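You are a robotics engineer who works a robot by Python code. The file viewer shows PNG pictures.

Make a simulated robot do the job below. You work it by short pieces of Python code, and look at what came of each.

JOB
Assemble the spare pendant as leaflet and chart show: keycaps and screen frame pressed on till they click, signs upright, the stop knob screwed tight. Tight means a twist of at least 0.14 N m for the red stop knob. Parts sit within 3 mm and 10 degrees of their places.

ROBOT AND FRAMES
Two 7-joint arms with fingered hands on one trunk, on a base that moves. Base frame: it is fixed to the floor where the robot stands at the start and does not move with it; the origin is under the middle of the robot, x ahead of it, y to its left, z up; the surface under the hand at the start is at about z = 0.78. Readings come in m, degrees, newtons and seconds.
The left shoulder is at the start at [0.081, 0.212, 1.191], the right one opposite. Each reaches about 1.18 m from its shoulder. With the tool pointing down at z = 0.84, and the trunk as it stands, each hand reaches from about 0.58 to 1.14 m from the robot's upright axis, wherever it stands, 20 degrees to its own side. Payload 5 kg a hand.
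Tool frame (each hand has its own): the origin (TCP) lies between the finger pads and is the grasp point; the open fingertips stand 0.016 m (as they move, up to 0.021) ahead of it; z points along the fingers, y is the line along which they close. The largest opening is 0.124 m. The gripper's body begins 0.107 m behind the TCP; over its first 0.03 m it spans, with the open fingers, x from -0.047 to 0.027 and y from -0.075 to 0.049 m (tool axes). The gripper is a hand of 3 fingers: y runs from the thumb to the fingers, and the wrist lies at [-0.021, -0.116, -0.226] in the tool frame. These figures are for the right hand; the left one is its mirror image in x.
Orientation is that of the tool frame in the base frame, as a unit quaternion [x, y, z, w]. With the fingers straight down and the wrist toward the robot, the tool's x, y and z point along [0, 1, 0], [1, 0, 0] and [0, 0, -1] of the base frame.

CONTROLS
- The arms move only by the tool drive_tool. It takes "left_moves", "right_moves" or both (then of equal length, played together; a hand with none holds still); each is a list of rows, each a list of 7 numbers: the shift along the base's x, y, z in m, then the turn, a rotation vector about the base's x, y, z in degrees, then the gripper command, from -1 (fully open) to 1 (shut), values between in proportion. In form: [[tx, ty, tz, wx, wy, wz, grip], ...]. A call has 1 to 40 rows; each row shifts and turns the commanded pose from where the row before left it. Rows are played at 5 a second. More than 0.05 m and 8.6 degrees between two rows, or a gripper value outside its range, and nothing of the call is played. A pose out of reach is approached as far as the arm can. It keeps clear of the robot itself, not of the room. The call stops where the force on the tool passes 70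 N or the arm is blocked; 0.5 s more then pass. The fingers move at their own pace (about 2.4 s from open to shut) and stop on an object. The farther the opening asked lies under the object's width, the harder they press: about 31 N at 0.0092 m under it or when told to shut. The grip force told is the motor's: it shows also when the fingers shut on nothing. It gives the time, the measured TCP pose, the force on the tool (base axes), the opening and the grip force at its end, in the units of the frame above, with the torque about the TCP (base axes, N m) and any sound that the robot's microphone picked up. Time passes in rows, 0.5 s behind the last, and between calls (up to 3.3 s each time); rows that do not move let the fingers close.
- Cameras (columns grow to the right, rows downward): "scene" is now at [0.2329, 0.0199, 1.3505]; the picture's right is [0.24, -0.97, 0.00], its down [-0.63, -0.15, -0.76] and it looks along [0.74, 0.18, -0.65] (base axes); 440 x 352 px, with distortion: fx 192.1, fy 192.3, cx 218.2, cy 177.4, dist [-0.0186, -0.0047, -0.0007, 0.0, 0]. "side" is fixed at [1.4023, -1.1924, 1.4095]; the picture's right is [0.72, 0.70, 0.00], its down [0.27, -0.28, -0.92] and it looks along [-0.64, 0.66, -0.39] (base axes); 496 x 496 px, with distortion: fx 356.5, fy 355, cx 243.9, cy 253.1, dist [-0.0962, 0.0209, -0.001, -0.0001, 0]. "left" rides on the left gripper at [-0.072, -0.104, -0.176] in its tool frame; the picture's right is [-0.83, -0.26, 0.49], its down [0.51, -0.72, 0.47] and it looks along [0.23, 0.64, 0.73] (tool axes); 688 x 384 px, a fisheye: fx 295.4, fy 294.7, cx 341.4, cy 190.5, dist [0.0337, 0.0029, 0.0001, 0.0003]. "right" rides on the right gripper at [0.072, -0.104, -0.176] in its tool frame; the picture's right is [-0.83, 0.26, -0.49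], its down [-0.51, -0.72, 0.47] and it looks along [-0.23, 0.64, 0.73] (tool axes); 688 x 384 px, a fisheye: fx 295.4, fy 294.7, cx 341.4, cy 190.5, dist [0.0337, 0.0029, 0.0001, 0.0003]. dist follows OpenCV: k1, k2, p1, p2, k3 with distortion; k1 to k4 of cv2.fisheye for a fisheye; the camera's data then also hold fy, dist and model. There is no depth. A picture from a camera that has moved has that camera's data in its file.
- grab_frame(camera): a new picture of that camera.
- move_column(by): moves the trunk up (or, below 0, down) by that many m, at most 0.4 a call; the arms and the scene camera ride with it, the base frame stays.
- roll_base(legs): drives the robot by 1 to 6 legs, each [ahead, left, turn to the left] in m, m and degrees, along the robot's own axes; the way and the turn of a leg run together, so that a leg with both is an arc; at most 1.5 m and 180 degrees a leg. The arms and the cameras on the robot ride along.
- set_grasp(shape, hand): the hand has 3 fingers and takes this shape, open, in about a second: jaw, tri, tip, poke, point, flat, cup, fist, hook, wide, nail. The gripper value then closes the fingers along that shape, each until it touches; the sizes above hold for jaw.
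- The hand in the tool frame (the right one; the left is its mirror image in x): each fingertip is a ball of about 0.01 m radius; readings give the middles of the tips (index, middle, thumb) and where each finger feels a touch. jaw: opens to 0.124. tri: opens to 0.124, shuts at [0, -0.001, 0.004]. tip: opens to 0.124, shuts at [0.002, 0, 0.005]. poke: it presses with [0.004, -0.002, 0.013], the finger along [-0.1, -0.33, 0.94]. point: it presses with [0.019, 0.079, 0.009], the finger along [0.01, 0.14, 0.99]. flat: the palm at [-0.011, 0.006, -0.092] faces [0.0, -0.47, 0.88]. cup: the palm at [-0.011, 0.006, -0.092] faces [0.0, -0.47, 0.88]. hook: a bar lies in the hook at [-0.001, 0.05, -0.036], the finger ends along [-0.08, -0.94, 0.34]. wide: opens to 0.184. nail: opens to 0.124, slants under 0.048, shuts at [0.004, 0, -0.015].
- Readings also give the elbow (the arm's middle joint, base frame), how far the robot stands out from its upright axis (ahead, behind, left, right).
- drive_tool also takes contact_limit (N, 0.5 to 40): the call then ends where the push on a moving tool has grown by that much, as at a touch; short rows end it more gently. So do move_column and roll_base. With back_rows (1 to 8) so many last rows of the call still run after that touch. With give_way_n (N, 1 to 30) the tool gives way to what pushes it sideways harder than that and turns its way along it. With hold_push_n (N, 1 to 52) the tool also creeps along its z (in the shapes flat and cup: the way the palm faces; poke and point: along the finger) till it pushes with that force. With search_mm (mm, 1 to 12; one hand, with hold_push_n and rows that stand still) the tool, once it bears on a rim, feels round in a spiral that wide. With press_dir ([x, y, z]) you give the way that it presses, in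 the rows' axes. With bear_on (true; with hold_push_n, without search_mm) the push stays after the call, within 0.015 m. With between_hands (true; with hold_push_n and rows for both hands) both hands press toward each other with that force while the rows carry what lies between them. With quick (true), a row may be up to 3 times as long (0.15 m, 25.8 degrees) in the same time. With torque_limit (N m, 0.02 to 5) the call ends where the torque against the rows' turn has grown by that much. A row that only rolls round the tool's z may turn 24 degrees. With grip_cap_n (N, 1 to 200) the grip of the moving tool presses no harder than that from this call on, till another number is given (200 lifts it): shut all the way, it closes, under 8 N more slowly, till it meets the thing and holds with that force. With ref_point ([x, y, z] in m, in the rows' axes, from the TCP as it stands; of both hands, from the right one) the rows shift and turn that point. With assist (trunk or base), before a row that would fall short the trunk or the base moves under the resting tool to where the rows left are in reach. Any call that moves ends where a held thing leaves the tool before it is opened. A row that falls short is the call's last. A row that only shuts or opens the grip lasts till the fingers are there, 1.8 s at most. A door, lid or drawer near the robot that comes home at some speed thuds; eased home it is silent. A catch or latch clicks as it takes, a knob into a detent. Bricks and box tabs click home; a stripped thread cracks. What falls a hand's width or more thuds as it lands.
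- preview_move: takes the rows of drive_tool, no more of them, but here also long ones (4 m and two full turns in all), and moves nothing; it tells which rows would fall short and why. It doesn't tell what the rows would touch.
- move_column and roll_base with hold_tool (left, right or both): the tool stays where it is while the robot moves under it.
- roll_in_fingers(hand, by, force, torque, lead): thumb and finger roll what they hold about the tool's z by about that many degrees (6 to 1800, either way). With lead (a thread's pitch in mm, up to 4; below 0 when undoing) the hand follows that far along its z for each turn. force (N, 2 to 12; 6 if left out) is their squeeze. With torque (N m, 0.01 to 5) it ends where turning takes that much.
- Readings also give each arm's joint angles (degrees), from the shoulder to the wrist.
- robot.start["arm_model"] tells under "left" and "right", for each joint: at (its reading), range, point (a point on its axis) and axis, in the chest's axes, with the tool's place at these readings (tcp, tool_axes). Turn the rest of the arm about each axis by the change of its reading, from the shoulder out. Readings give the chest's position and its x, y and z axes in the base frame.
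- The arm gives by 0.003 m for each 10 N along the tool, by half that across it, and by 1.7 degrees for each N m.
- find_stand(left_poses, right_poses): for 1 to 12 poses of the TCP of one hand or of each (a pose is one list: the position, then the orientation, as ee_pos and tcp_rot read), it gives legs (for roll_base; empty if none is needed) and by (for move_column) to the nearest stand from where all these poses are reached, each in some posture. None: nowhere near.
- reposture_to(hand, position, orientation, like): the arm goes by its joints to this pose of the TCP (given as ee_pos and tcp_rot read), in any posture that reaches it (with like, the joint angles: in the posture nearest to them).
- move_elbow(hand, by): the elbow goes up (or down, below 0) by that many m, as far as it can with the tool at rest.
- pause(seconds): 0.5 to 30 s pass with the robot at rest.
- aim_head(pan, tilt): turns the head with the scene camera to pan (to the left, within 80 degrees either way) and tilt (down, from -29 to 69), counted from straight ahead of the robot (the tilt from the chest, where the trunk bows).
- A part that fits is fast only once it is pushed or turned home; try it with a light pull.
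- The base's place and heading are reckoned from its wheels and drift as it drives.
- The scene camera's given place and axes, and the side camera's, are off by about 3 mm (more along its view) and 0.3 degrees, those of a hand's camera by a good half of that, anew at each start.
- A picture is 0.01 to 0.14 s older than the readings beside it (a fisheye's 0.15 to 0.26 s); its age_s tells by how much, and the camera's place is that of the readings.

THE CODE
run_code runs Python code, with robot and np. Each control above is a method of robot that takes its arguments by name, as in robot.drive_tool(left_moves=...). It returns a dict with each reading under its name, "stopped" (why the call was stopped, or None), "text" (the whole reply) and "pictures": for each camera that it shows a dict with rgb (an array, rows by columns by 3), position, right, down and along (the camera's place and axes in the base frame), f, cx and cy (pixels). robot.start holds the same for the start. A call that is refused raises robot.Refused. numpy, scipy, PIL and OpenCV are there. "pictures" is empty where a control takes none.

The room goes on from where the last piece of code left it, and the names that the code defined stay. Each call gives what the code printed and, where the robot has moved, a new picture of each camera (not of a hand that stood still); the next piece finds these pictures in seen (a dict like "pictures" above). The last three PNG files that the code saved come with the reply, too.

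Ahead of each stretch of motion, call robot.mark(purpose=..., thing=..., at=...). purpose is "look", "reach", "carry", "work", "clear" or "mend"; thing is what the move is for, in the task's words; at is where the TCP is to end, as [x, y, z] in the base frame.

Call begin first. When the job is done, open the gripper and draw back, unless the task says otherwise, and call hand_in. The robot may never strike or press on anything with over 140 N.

Request:
begin()

```text
The code runs in /workdir/runs/start0.
time_s: 0.0
left_ee_pos: [0.6054, 0.2542, 0.9922]
left_tcp_rot: [0.707, 0.707, 0.0, 0.0]
left_contact_force: [0.0, -0.1, 0.4]
left_wrist_torque: [0.01, 0.0, 0.0]
left_finger_gap: 0.1235
left_finger_force: 0.0
left_shape: jaw
left_fingertips: [[-0.009, 0.0706, 0.0044], [0.0165, 0.0709, 0.0058], [0.0, -0.0721, 0.0017]]
left_joint angles: [65.9, 49.9, -19.5, 135.6, 47.5, -105.3, 46.3]
left_elbow: [0.2928, 0.5695, 0.9512]
right_ee_pos: [0.6726, -0.2797, 1.0329]
right_tcp_rot: [0.707, 0.707, 0.0, 0.0]
right_contact_force: [0.9, 0.8, 0.2]
right_wrist_torque: [0.02, -0.02, 0.0]
right_finger_gap: 0.1234
right_finger_force: 0.2
right_shape: jaw
right_fingertips: [[0.0089, 0.0708, 0.0034], [-0.0157, 0.0716, 0.0048], [0.0006, -0.0718, 0.0014]]
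right_joint angles: [82.2, 57.4, -33.7, 125.1, -124.7, 95.8, -132.9]
right_elbow: [0.3156, -0.6032, 1.0435]
trunk travel left (down, up): [-0.386, 0.177]
robot x, y, heading: [0.0026, -0.0005, -0.1]
stands out: [0.769, 0.275, 0.665, 0.7]
chest position: [0.0638, -0.0002, 1.2015]
chest axes: [[0.861, 0.0, -0.5087], [0.0, 1.0, 0.0], [0.5087, 0.0, 0.861]]
head pan, tilt: [13.6, 40.3]
at 0 s; pictures: scene, right, left, side
```

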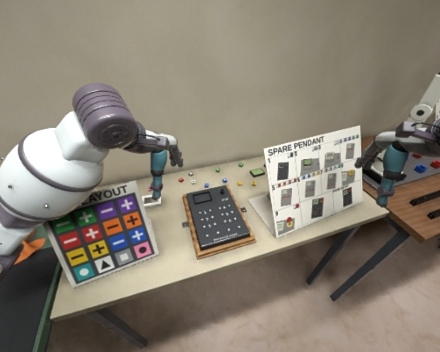

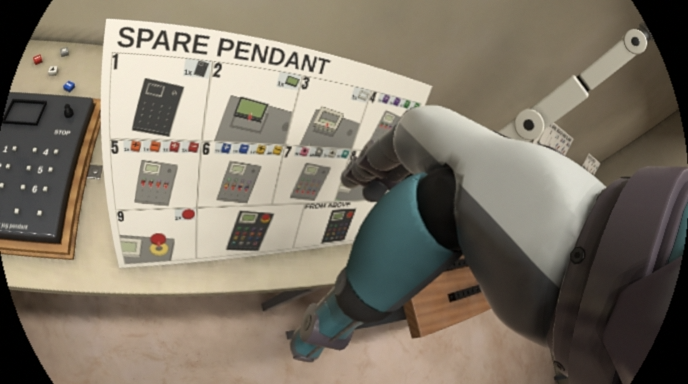

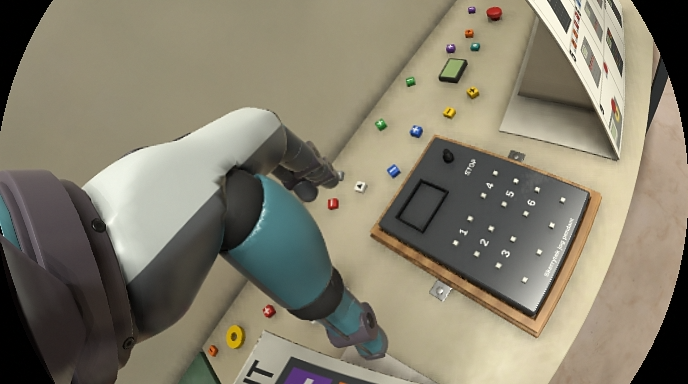

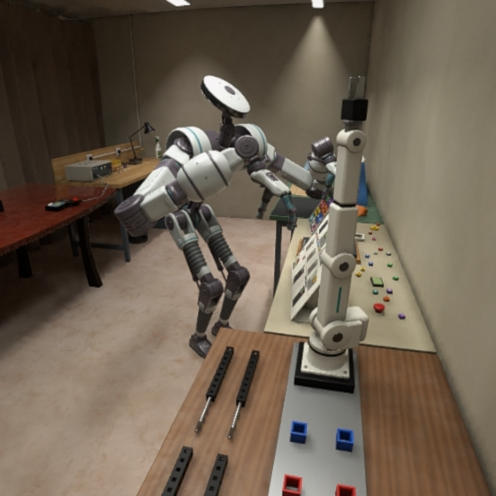

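```python
import cv2, os
from PIL import Image
print(robot.start.keys())
P=robot.start['pictures']
for k,v in P.items():
    print(k,{a:(b if a!='rgb' else b.shape) for a,b in v.items()})
def save(img,name,s=1,box=None):
    if box is not None:
        img=img[box[1]:box[3],box[0]:box[2]]
    img=cv2.resize(np.ascontiguousarray(img),None,fx=s,fy=s,interpolation=cv2.INTER_CUBIC)
    Image.fromarray(img).save(name)
save(P['right']['rgb'],'a.png',4,(90,10,440,280))
save(P['scene']['rgb'],'b.png',4,(30,110,400,300))
save(P['left']['rgb'],'c.png',3,(180,0,640,384))
print(robot.start['arm_model'])
print(os.getcwd())
```

```text
dict_keys(['stopped', 'text', 'time_s', 'left_ee_pos', 'left_tcp_rot', 'left_contact_force', 'left_wrist_torque', 'left_finger_gap', 'left_finger_force', 'left_shape', 'left_fingertips', 'left_joint angles', 'left_elbow', 'right_ee_pos', 'right_tcp_rot', 'right_contact_force', 'right_wrist_torque', 'right_finger_gap', 'right_finger_force', 'right_shape', 'right_fingertips', 'right_joint angles', 'right_elbow', 'trunk travel left (down, up)', 'robot x, y, heading', 'stands out', 'chest position', 'chest axes', 'head pan, tilt', 'pictures', 'arm_model'])
scene {'position': array([0.2329, 0.0199, 1.3505]), 'right': array([ 0.2352, -0.9719,  0.    ]), 'down': array([-0.6292, -0.1523, -0.7622]), 'along': array([ 0.7408,  0.1793, -0.6474]), 'f': 192.1, 'cx': 218.2, 'cy': 177.4, 'fy': 192.3, 'dist': array([-0.0186, -0.0047, -0.0007,  0.    ,  0.    ]), 'model': 'radial', 'age_s': 0.02, 'rgb': (352, 440, 3)}
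right {'position': array([ 0.5676, -0.2072,  1.209 ]), 'right': array([ 0.2609, -0.8296,  0.4937]), 'down': array([-0.7219, -0.5072, -0.4707]), 'along': array([ 0.6409, -0.2335, -0.7312]), 'f': 295.4, 'cx': 341.4, 'cy': 190.5, 'fy': 294.7, 'dist': array([0.0337, 0.0029, 0.0001, 0.0003]), 'model': 'fisheye', 'age_s': 0.184, 'rgb': (384, 688, 3)}
left {'position': array([0.5031, 0.1818, 1.1683]), 'right': array([-0.2617, -0.8306, -0.4916]), 'down': array([-0.7221,  0.5064, -0.4713]), 'along': array([ 0.6404,  0.2317, -0.7322]), 'f': 295.4, 'cx': 341.4, 'cy': 190.5, 'fy': 294.7, 'dist': array([0.0337, 0.0029, 0.0001, 0.0003]), 'model': 'fisheye', 'age_s': 0.187, 'rgb': (384, 688, 3)}
side {'position': array([ 1.4023, -1.1924,  1.4095]), 'right': array([0.7186, 0.6954, 0.    ]), 'down': array([ 0.2734, -0.2825, -0.9195]), 'along': array([-0.6394,  0.6608, -0.3932]), 'f': 356.5, 'cx': 243.9, 'cy': 253.1, 'fy': 355.0, 'dist': array([-0.0962,  0.0209, -0.001 , -0.0001,  0.    ]), 'model': 'radial', 'age_s': 0.088, 'rgb': (496, 496, 3)}
{'left': {'at': [65.89, 49.89, -19.48, 135.61, 47.46, -105.25, 46.26], 'range': [[-66.0, 170.0], [-23.0, 147.0], [-147.0, 147.0], [2.0, 144.0], [-164.0, 164.0], [-115.0, 115.0], [-172.0, 172.0]], 'point': [[0.02, 0.1279, 0.0], [0.02, 0.2117, 0.0], [0.1044, 0.3215, -0.0378], [0.3235, 0.5699, -0.0988], [0.3558, 0.4851, 0.0154], [0.3595, 0.2759, 0.2307], [0.4103, 0.2759, 0.2097]], 'axis': [[0.0, -1.0, 0.0], [0.4085, 0.0, 0.9127], [-0.5881, -0.7648, 0.2632], [0.5219, -0.6074, -0.5989], [-0.0121, 0.6968, -0.7172], [-0.2755, -0.6918, -0.6675], [-0.9242, -0.0005, 0.3819]], 'slides': [False, False, False, False, False, False, False], 'tcp': [0.5738, 0.2546, 0.0954], 'tool_axes': [[-0.0006, 1.0, -0.0003], [0.8612, 0.0007, 0.5082], [0.5082, 0.0001, -0.8612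]]}, 'right': {'at': [82.17, 57.37, -33.68, 125.11, -124.72, 95.84, -132.89], 'range': [[-66.0, 170.0], [-23.0, 147.0], [-147.0, 147.0], [2.0, 144.0], [-164.0, 164.0], [-115.0, 115.0], [-172.0, 172.0]], 'point': [[0.02, -0.128, 0.0], [0.02, -0.2117, 0.0], [0.0967, -0.3326, -0.0105], [0.2962, -0.6039, -0.0078], [0.347, -0.5194, 0.0996], [0.3963, -0.3005, 0.2992], [0.4471, -0.3006, 0.2783]], 'axis': [[0.0, -1.0, 0.0], [-0.1362, 0.0, -0.9907], [0.5342, -0.8422, -0.0735], [-0.6187, -0.4487, 0.6449], [0.164, 0.7289, 0.6646], [-0.2791, 0.6805, -0.6775], [0.9246, -0.0002, -0.381]], 'slides': [False, False, False, False, False, False, False], 'tcp': [0.6107, -0.2793, 0.1641], 'tool_axes': [[0.0001, 1.0, -0.0002], [0.8607, 0.0, 0.5091], [0.5091, -0.0002, -0.8607]]}}
/workdir/runs/start0
at 0 s; pictures: a.png, b.png, c.png
```

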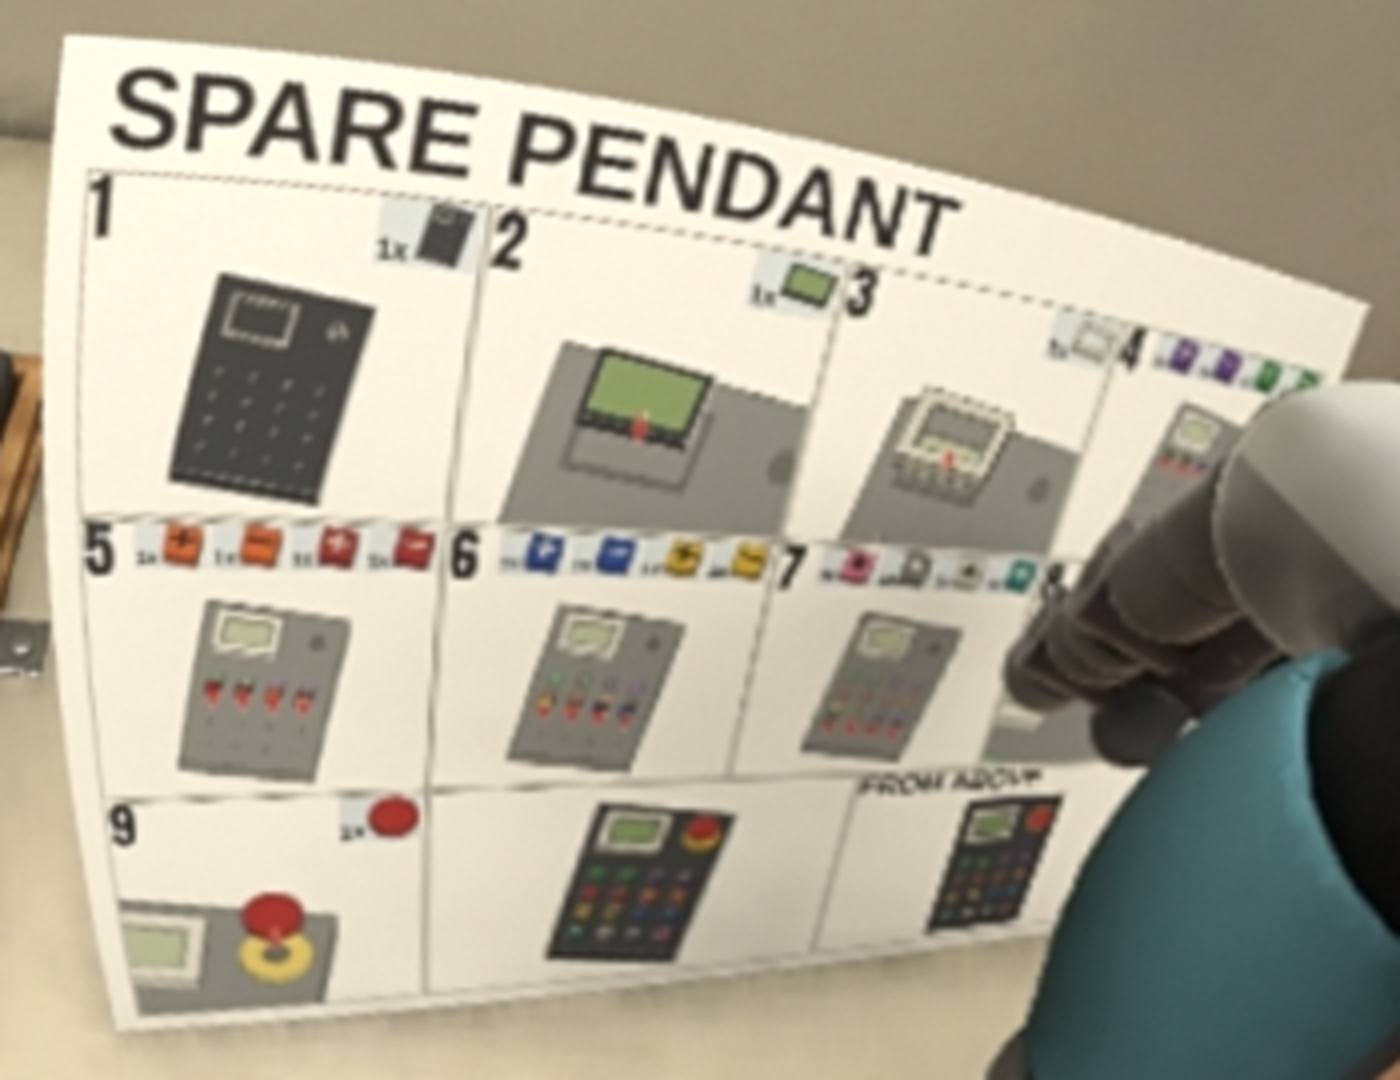

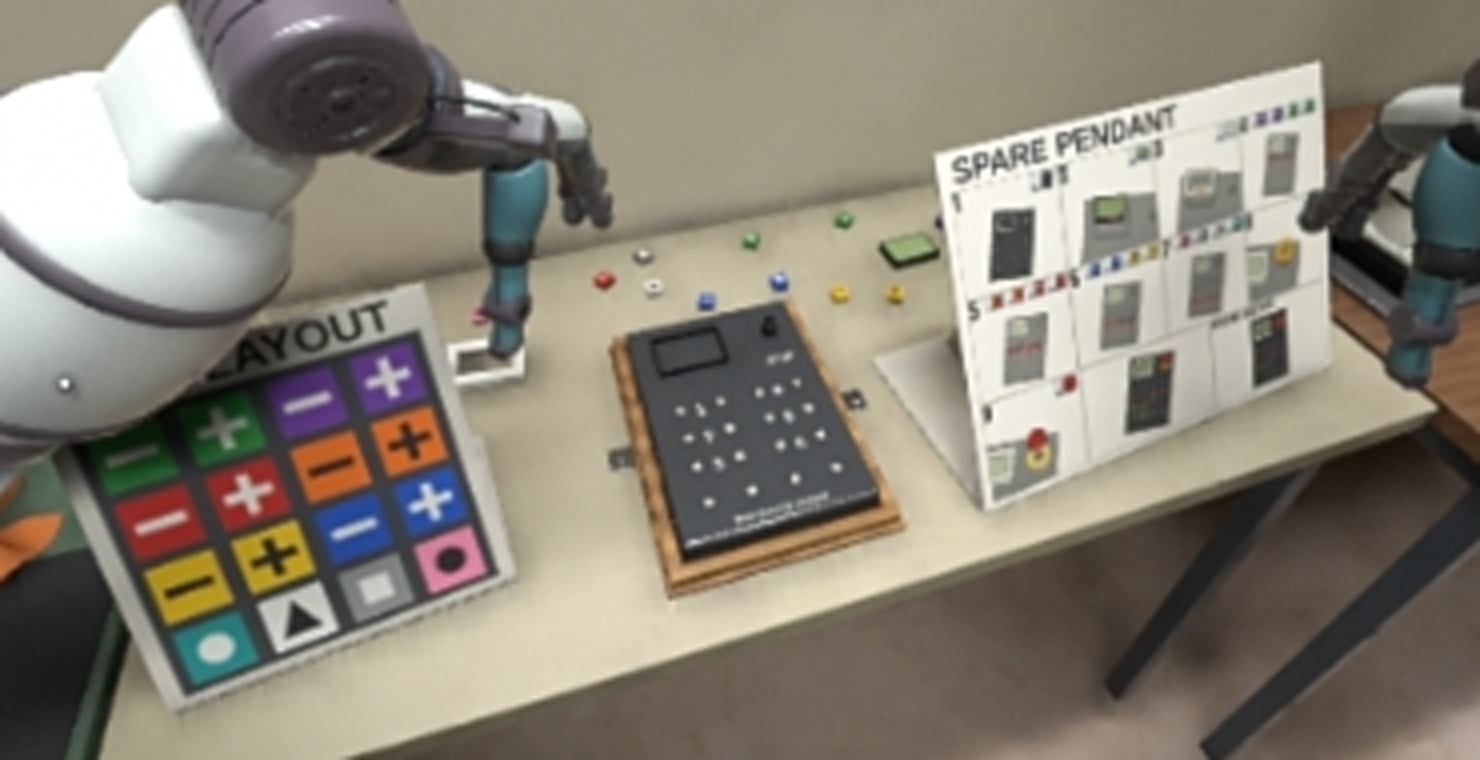

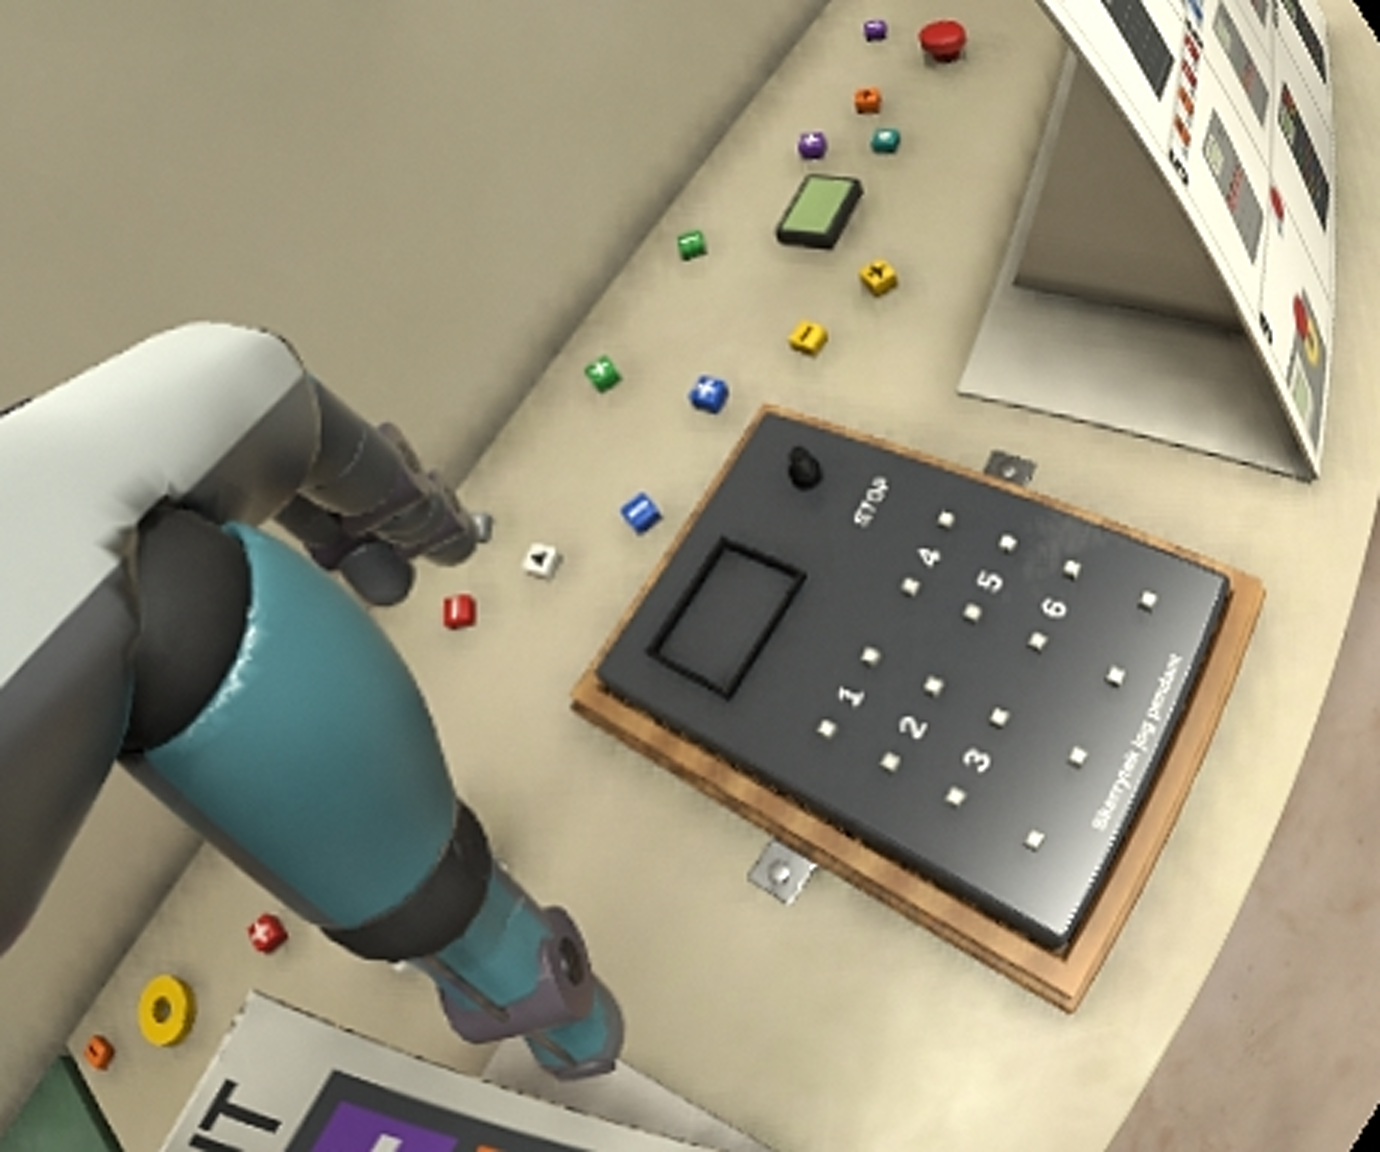

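```python
from scipy.spatial.transform import Rotation as Rot
def camR(c): return np.stack([c['right'],c['down'],c['along']],0).astype(float)
def proj(c,X):
    X=np.asarray(X,float); sh=X.shape[:-1]; X=X.reshape(-1,3)
    p=(X-np.asarray(c['position']))@camR(c).T
    d=np.asarray(c['dist'],float)
    if c['model']=='fisheye':
        r=np.hypot(p[:,0],p[:,1]); th=np.arctan2(r,p[:,2])
        td=th*(1+d[0]*th**2+d[1]*th**4+d[2]*th**6+d[3]*th**8)
        s=td/np.maximum(r,1e-12); x=p[:,0]*s; y=p[:,1]*s
    else:
        z=np.maximum(p[:,2],1e-6); a=p[:,0]/z;b=p[:,1]/z;r2=a*a+b*b
        k=1+d[0]*r2+d[1]*r2**2+d[4]*r2**3
        x=a*k+2*d[2]*a*b+d[3]*(r2+2*a*a); y=b*k+d[2]*(r2+2*b*b)+2*d[3]*a*b
        bad=(r2>4)|(p[:,2]<=0); x[bad]=-99;y[bad]=-99
    return np.stack([c['f']*x+c['cx'],c['fy']*y+c['cy']],-1).reshape(sh+(2,))
def ray(c,uv):
    u,v=uv; x=(u-c['cx'])/c['f']; y=(v-c['cy'])/c['fy']; d=np.asarray(c['dist'],float)
    if c['model']=='fisheye':
        td=np.hypot(x,y); th=td
        for _ in range(20): th=td/(1+d[0]*th**2+d[1]*th**4+d[2]*th**6+d[3]*th**8)
        s=np.sin(th)/max(td,1e-12); p=np.array([x*s,y*s,np.cos(th)])
    else:
        a,b=x,y
        for _ in range(30):
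            r2=a*a+b*b;k=1+d[0]*r2+d[1]*r2**2+d[4]*r2**3
            a=(x-2*d[2]*a*b-d[3]*(r2+2*a*a))/k; b=(y-d[2]*(r2+2*b*b)-2*d[3]*a*b)/k
        p=np.array([a,b,1.]);p/=np.linalg.norm(p)
    r=camR(c).T@p
    return r/np.linalg.norm(r)
def onz(c,uv,z):
    r=ray(c,uv);o=np.asarray(c['position']);return o+r*(z-o[2])/r[2]
def tri(obs):
    A=np.zeros((3,3));b=np.zeros(3)
    for c,uv in obs:
        r=ray(c,uv);M=np.eye(3)-np.outer(r,r);A+=M;b+=M@np.asarray(c['position'])
    X=np.linalg.solve(A,b)
    return X,[np.round(proj(c,X)-np.array(uv),2) for c,uv in obs]
def ortho(c,x0,x1,y0,y1,z,res=0.001,grid=0.05,name=None):
    xs=np.arange(x1,x0,-res);ys=np.arange(y1,y0,-res)
    X,Y=np.meshgrid(xs,ys,indexing='ij')
    uv=proj(c,np.stack([X,Y,np.full_like(X,z)],-1)).astype(np.float32)
    im=cv2.remap(np.ascontiguousarray(c['rgb']),uv[...,0],uv[...,1],cv2.INTER_CUBIC)
    if grid:
        ov=im.copy()
        for gx in np.arange(np.ceil(x0/grid),x1/grid+1e-6)*grid:
            r=int(round((x1-gx)/res));cv2.line(ov,(0,r),(im.shape[1],r),(0,255,255),1)
        for gy in np.arange(np.ceil(y0/grid),y1/grid+1e-6)*grid:
            cc=int(round((y1-gy)/res));cv2.line(ov,(cc,0),(cc,im.shape[0]),(0,255,255),1)
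        im=cv2.addWeighted(im,0.7,ov,0.3,0)
        for gx in np.arange(np.ceil(x0/grid),x1/grid+1e-6)*grid:
            r=int(round((x1-gx)/res));cv2.putText(im,'%.3f'%gx,(2,r-2),0,0.4,(255,0,0),1)
        for gy in np.arange(np.ceil(y0/grid),y1/grid+1e-6)*grid:
            cc=int(round((y1-gy)/res));cv2.putText(im,'%.3f'%gy,(cc+2,12),0,0.4,(255,0,0),1)
    if name: Image.fromarray(im).save(name)
    return im
np.set_printoptions(precision=4,suppress=True,linewidth=160)
P0=P
ortho(P['left'],0.4,1.05,-0.55,0.65,0.78,0.0008,name='a.png')
ortho(P['scene'],0.4,1.05,-0.55,0.65,0.78,0.0008,name='b.png')
save(P['side']['rgb'],'c.png',6,(270,170,460,370))
```

```text
at 0 s; pictures: a.png, b.png, c.png
```

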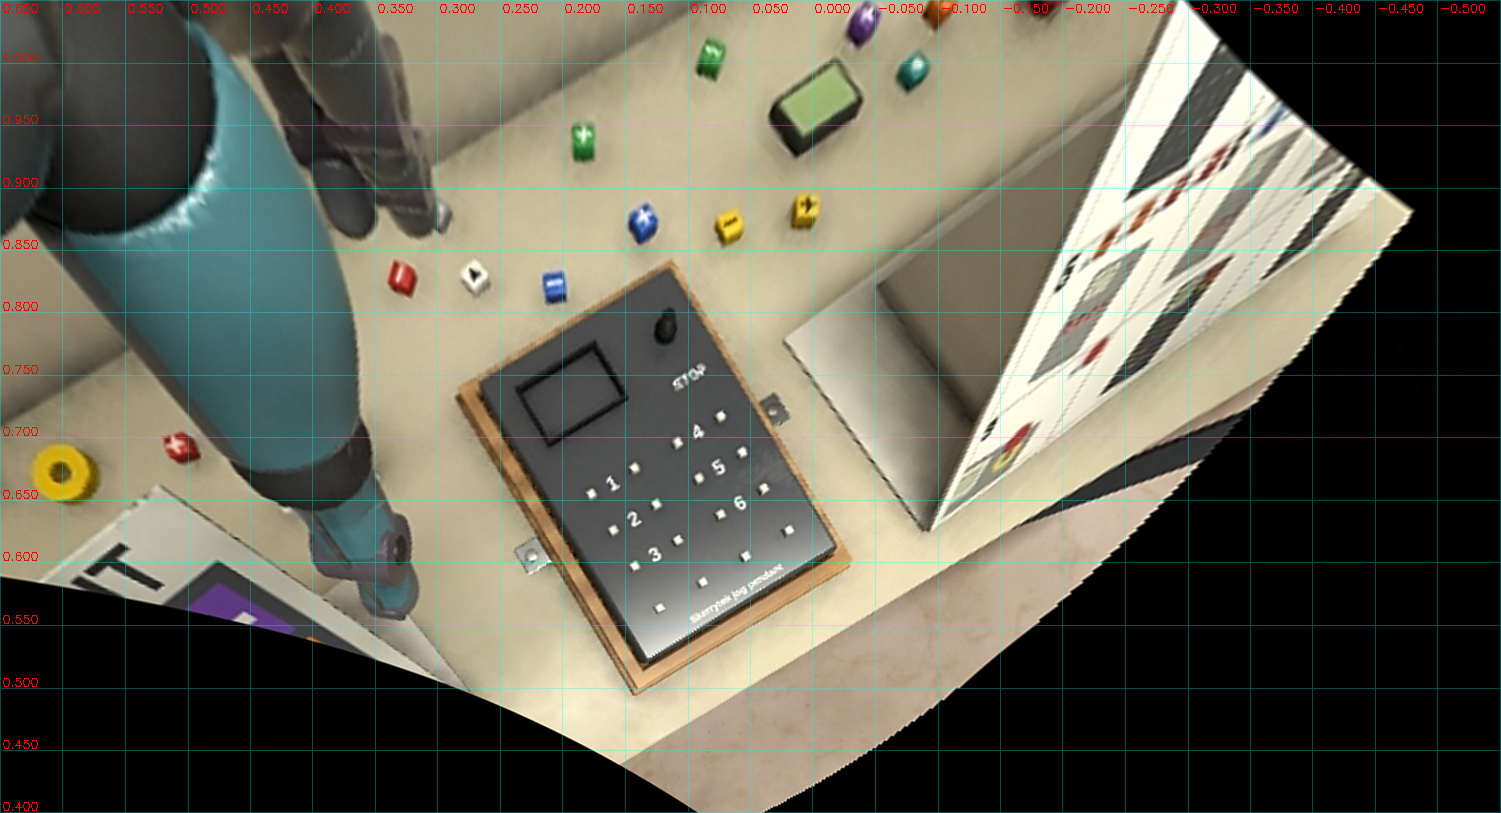

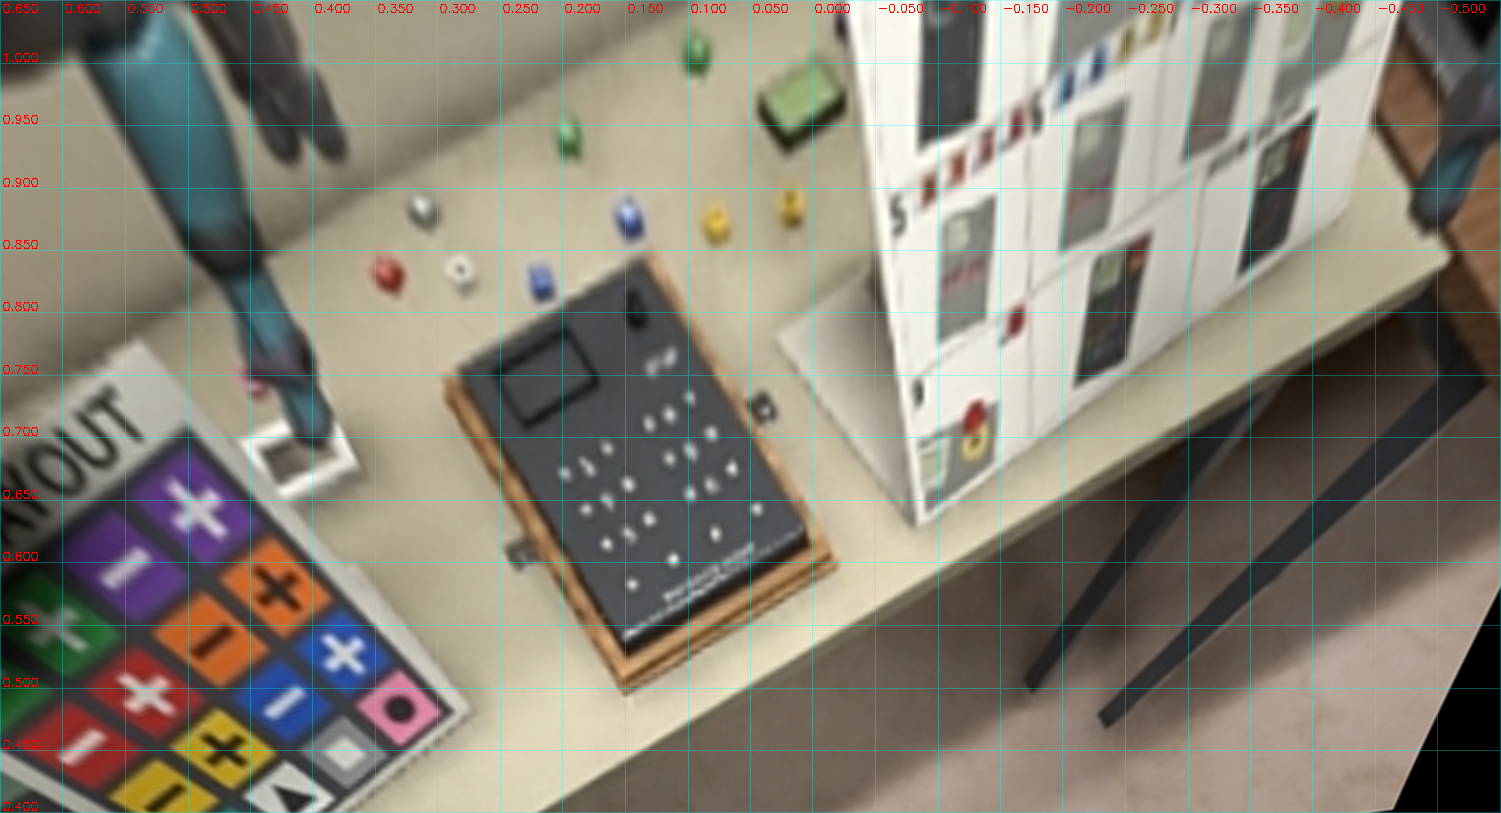

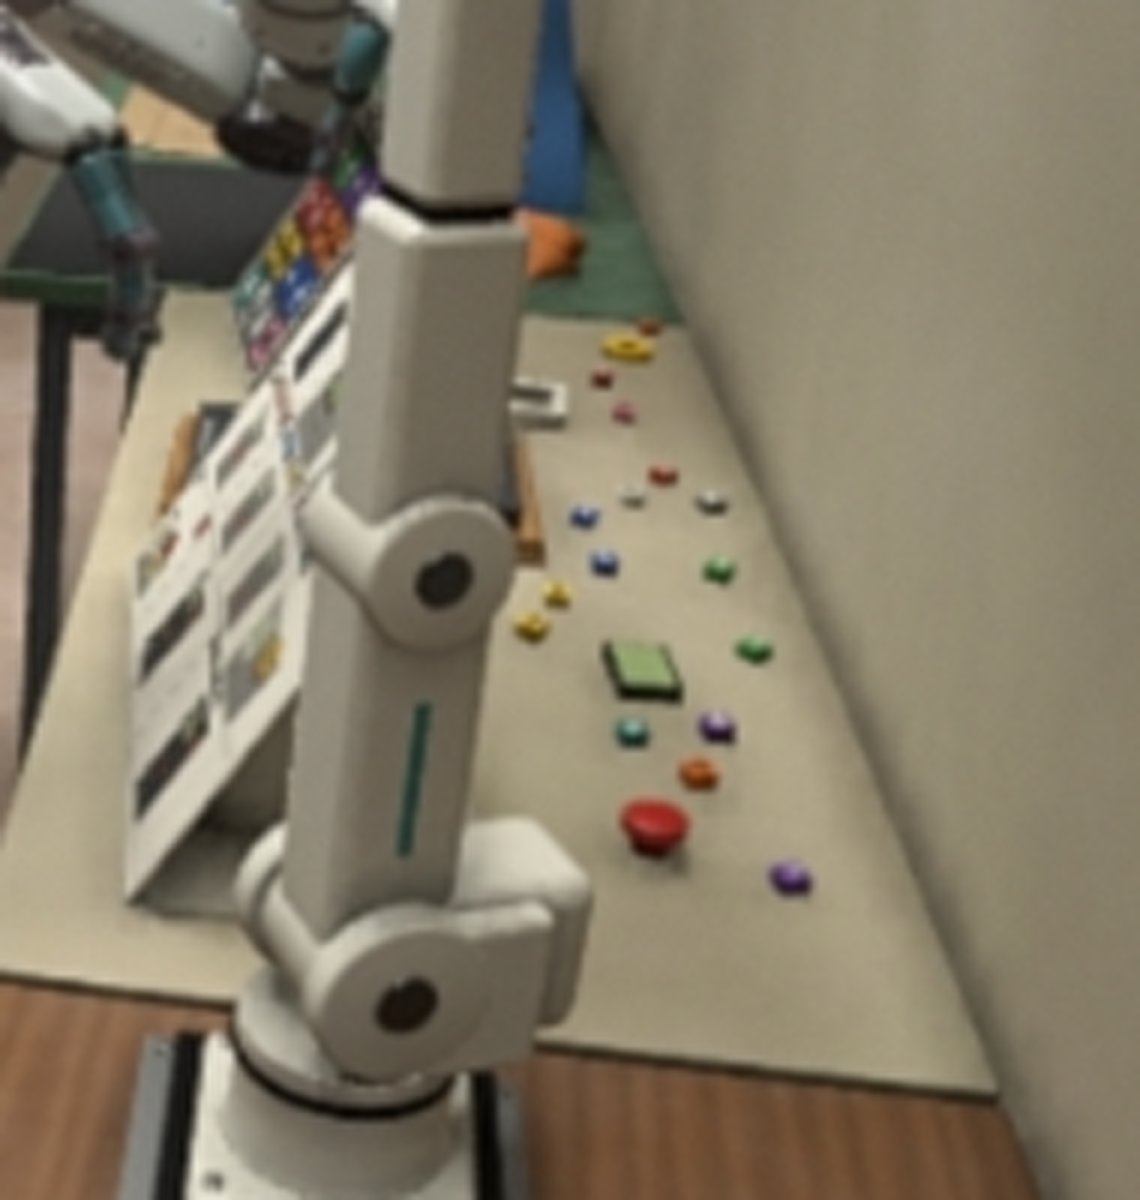

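```python
def crop(c,box,s,name=None,step=10):
    img=c['rgb'] if isinstance(c,dict) else c
    x0,y0,x1,y1=box
    im=cv2.resize(np.ascontiguousarray(img[y0:y1,x0:x1]),None,fx=s,fy=s,interpolation=cv2.INTER_CUBIC)
    if step:
        for u in range((x0//step+1)*step,x1,step):
            X=int((u-x0+0.5)*s);cv2.line(im,(X,0),(X,8),(255,0,0),1);cv2.putText(im,str(u),(X-10,20),0,0.35,(255,0,0),1)
        for v in range((y0//step+1)*step,y1,step):
            Y=int((v-y0+0.5)*s);cv2.line(im,(0,Y),(8,Y),(255,0,0),1);cv2.putText(im,str(v),(10,Y+4),0,0.35,(255,0,0),1)
    if name: Image.fromarray(im).save(name)
    return im
crop(P['left'],(360,120,620,345),5,'a.png')
crop(P['right'],(0,30,130,270),5,'b.png')
crop(P['left'],(310,0,520,215),6,'c.png')
```

```text
at 0 s; pictures: a.png, b.png, c.png
```

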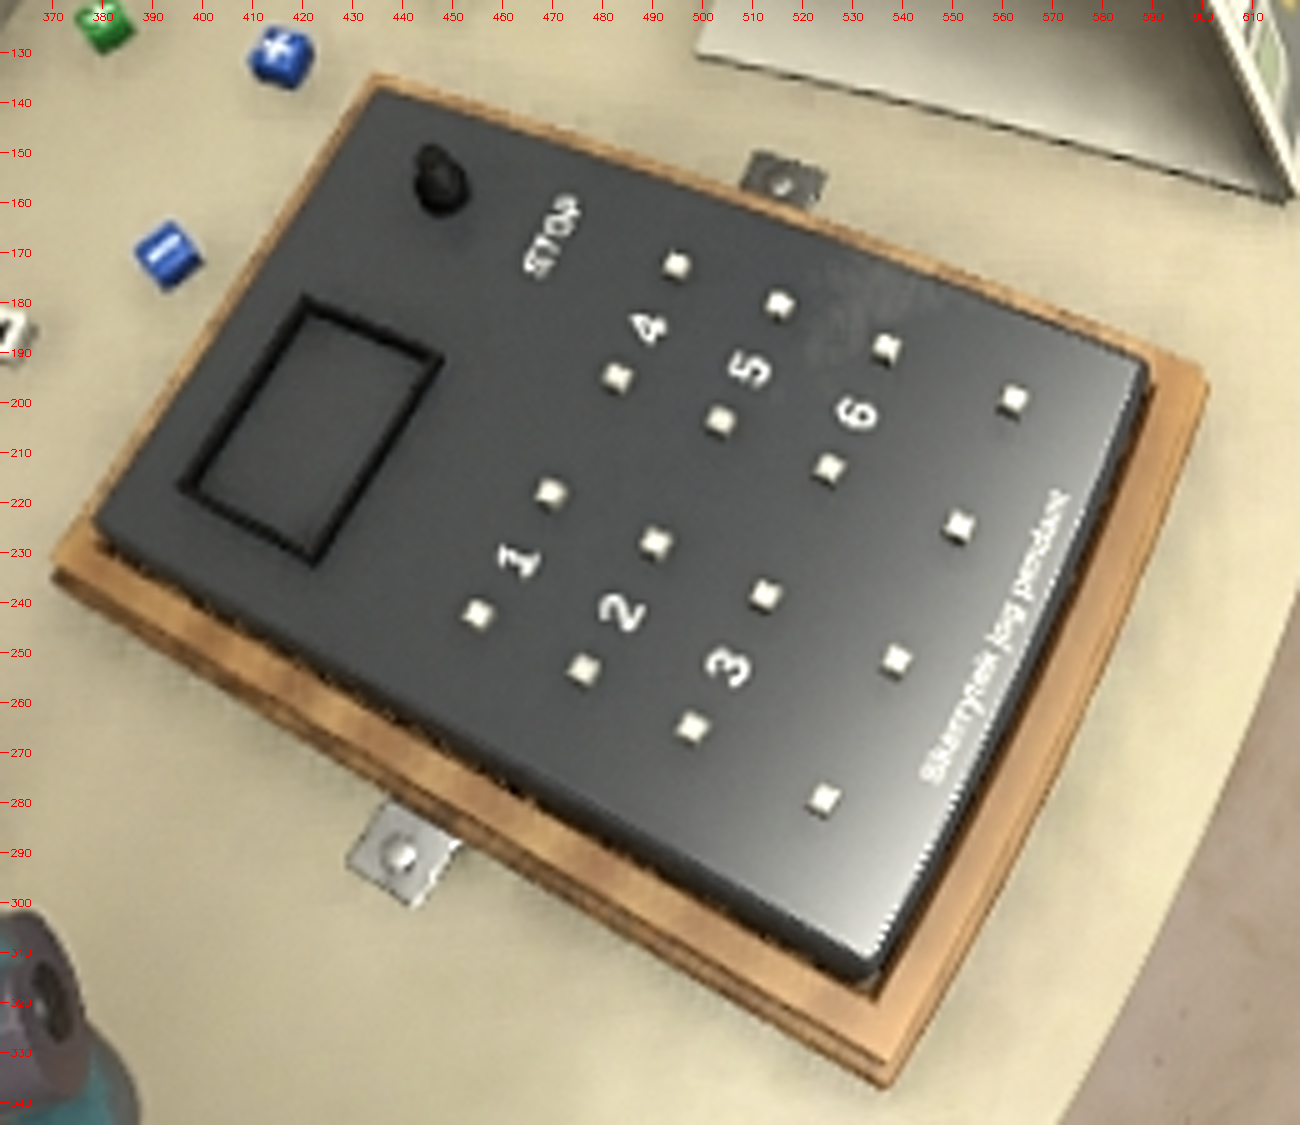

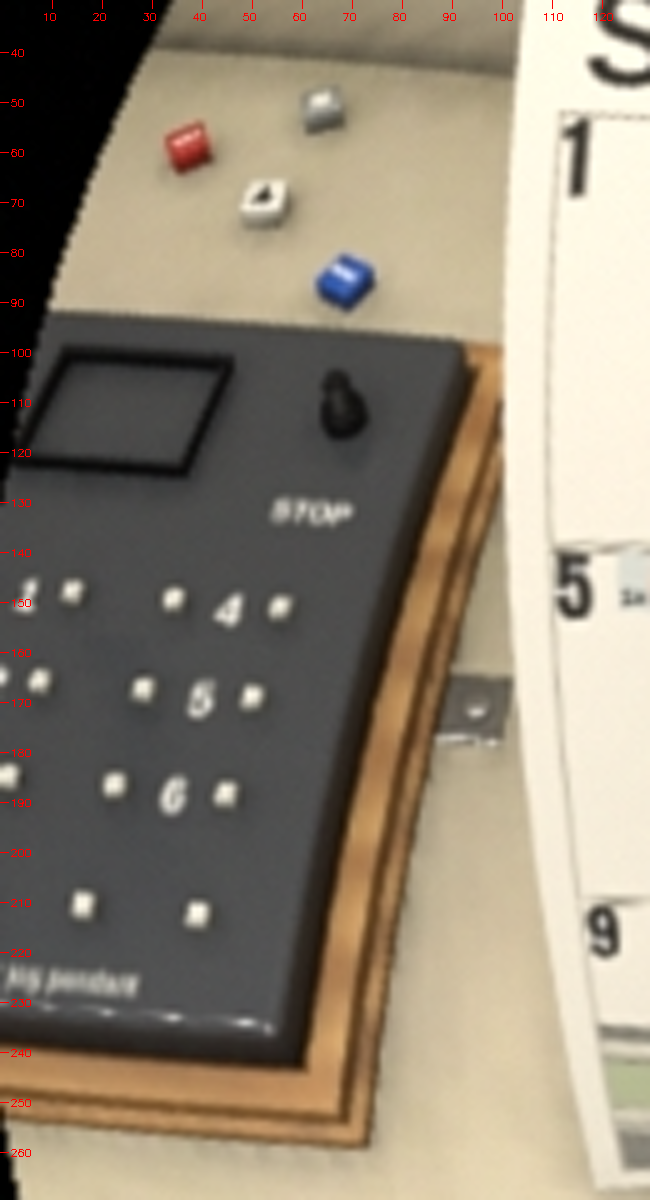

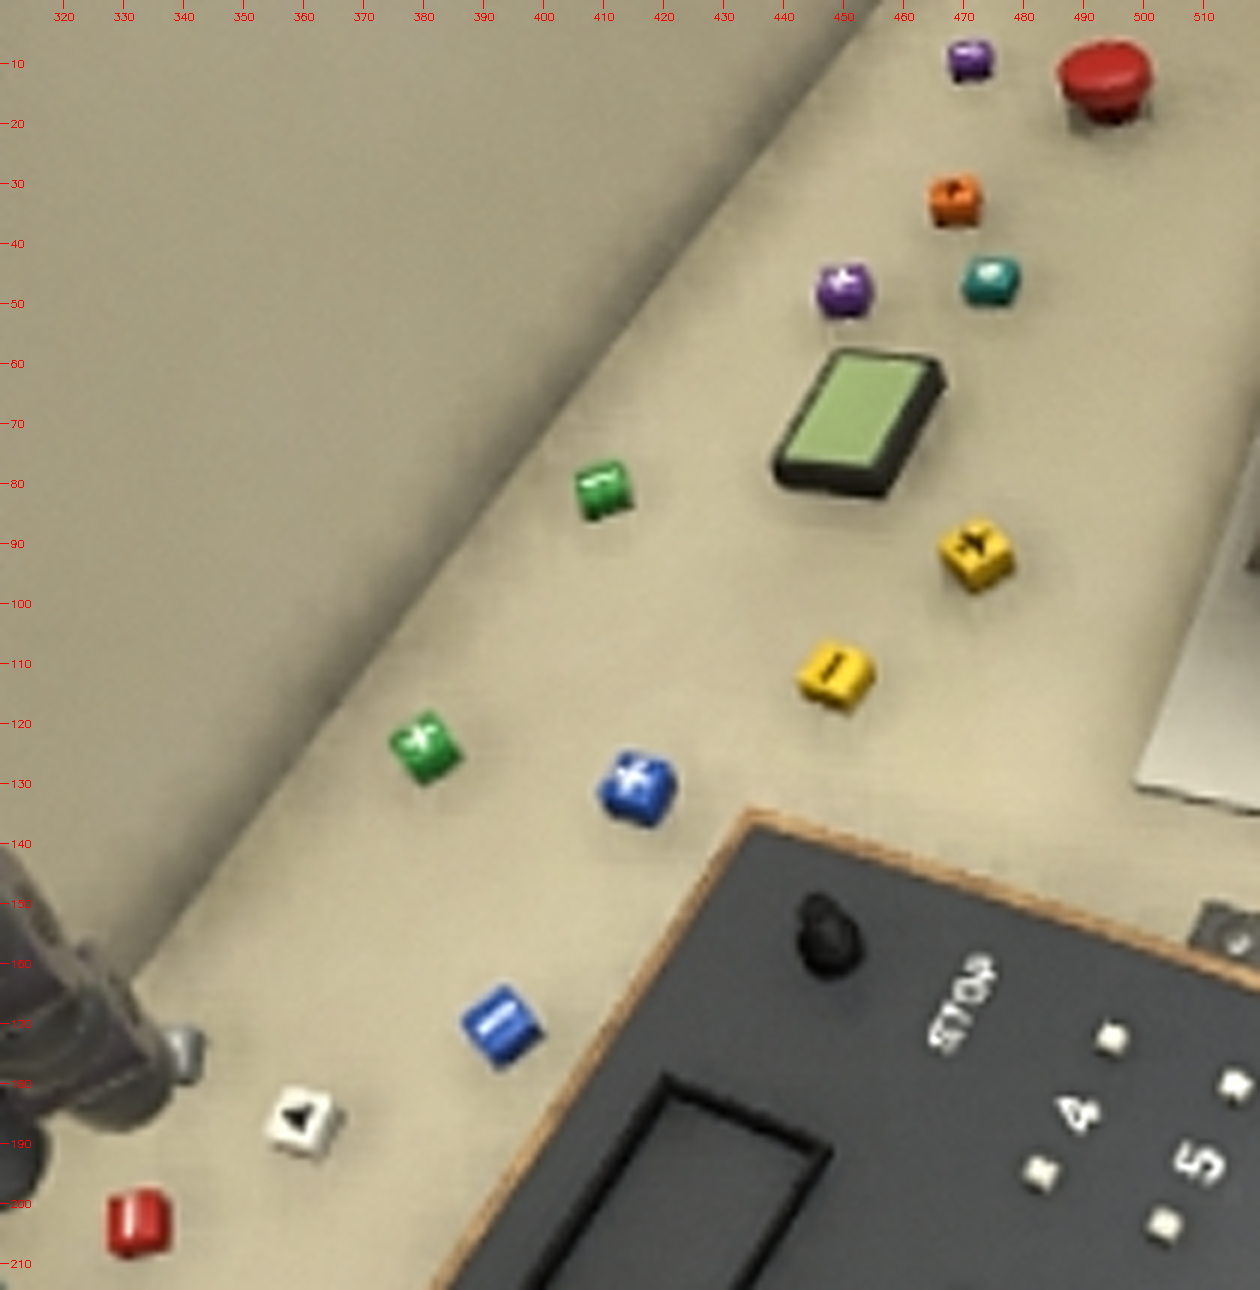

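```python
def blob(c,uv,r=4,thr=0.5):
    g=c['rgb'].astype(float).mean(2)
    u,v=uv
    for _ in range(3):
        iu,iv=int(round(u)),int(round(v))
        p=g[max(iv-r,0):iv+r+1,max(iu-r,0):iu+r+1]
        bg=np.median(np.r_[p[0],p[-1],p[:,0],p[:,-1]])
        w=np.clip(p-(bg+thr*(p.max()-bg)),0,None)
        yy,xx=np.mgrid[0:p.shape[0],0:p.shape[1]]
        u=max(iu-r,0)+(w*xx).sum()/w.sum(); v=max(iv-r,0)+(w*yy).sum()/w.sum()
    return np.array([u,v])
Ls={(0,0):(455,242),(0,1):(469.5,218),(0,2):(483,195),(0,3):(495,172),
(1,0):(476,253),(1,1):(490.5,228),(1,2):(503.5,203.5),(1,3):(515,180),
(2,0):(498,265),(2,1):(512,238),(2,2):(525,213),(2,3):(536.5,189),
(3,0):(524.5,279),(3,1):(539,251.5),(3,2):(551,225),(3,3):(562,199)}
Rs={(0,1):(14,148),(0,2):(34,149),(0,3):(55.5,151),(1,1):(7.5,166),(1,2):(28,167),(1,3):(50,169),(2,2):(22.5,186),(2,3):(44.5,188),(3,2):(16,210),(3,3):(39,212)}
Ls={k:blob(P['left'],v) for k,v in Ls.items()};Rs={k:blob(P['right'],v) for k,v in Rs.items()}
for k in Rs:
    print(k,*tri([(P['left'],Ls[k]),(P['right'],Rs[k])]))
print('bolt',tri([(P['left'],(516,156.5)),(P['right'],(95,171))]))
print('white',tri([(P['left'],(359,185.5)),(P['right'],(52.3,68.5))]))
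print('blue',tri([(P['left'],(392,169)),(P['right'],(68,84))]))
print('red',tri([(P['left'],(331,202.5)),(P['right'],(36.5,56.5))]))
print('stoptop',tri([(P['left'],(445.5,150.5)),(P['right'],(67,105.5))]))
print('jigcorner',tri([(P['left'],(601.5,193)),(P['right'],(73,252))]))
print('leaflet TL',tri([(P['right'],(106,19)),(P['scene'],(263.5,148.5))]))
print('leaflet TR',tri([(P['right'],(432,85.5)),(P['scene'],(359.5,125.5))]))
print('leaflet BL',tri([(P['right'],(119,267.5)),(P['scene'],(276,236.5)),(P['left'],(618,159.5))]))
crop(P['scene'],(30,150,180,300),7,'a.png')
crop(P['left'],(190,280,420,384),5,'b.png')
crop(P['side'],(280,185,420,350),7,'c.png')
```

```text
(0, 1) [0.6546 0.1471 0.8252] [array([0.68, 0.79]), array([ 0.35, -0.86])]
(0, 2) [0.6727 0.1164 0.8253] [array([0.63, 0.7 ]), array([ 0.31, -0.8 ])]
(0, 3) [0.6914 0.0859 0.8247] [array([0.76, 0.83]), array([ 0.37, -0.99])]
(1, 1) [0.6288 0.1316 0.8254] [array([0.78, 0.91]), array([ 0.41, -0.97])]
(1, 2) [0.6474 0.1013 0.8249] [array([0.77, 0.86]), array([ 0.39, -0.97])]
(1, 3) [0.6659 0.0707 0.8246] [array([0.8 , 0.86]), array([ 0.39, -1.02])]
(2, 2) [0.6218 0.0858 0.8248] [array([0.86, 0.95]), array([ 0.44, -1.07])]
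(2, 3) [0.6403 0.0552 0.8247] [array([0.86, 0.91]), array([ 0.43, -1.09])]
(3, 2) [0.5921 0.068  0.8247] [array([0.93, 1.01]), array([ 0.49, -1.15])]
(3, 3) [0.6106 0.0373 0.8245] [array([0.94, 0.98]), array([ 0.47, -1.18])]
bolt (array([0.7167, 0.0338, 0.7855]), [array([0.57, 0.6 ]), array([ 0.26, -0.77])])
white (array([0.8187, 0.2678, 0.7936]), [array([0.33, 0.38]), array([ 0.15, -0.46])])
blue (array([0.8113, 0.2057, 0.7944]), [array([0.49, 0.56]), array([ 0.23, -0.67])])
red (array([0.8178, 0.3247, 0.7955]), [array([0.05, 0.08]), array([ 0.03, -0.1 ])])
stoptop (array([0.7535, 0.1249, 0.8388]), [array([0.51, 0.56]), array([ 0.23, -0.67])])
jigcorner (array([ 0.598 , -0.0248,  0.795 ]), [array([-0.33, -0.36]), array([-0.21,  0.44])])
leaflet TL (array([0.7437, 0.0038, 1.0431]), [array([ 0.43, -1.85]), array([0.04, 0.59])])
leaflet TR (array([ 1.0456, -0.3562,  1.0229]), [array([-0.2 ,  0.17]), array([ 0.03, -0.11])])
leaflet BL (array([ 0.6219, -0.0856,  0.7889]), [array([-0.94, -3.63]), array([0.84, 1.2 ]), array([0.36, 0.  ])])
at 0 s; pictures: a.png, b.png, c.png
```

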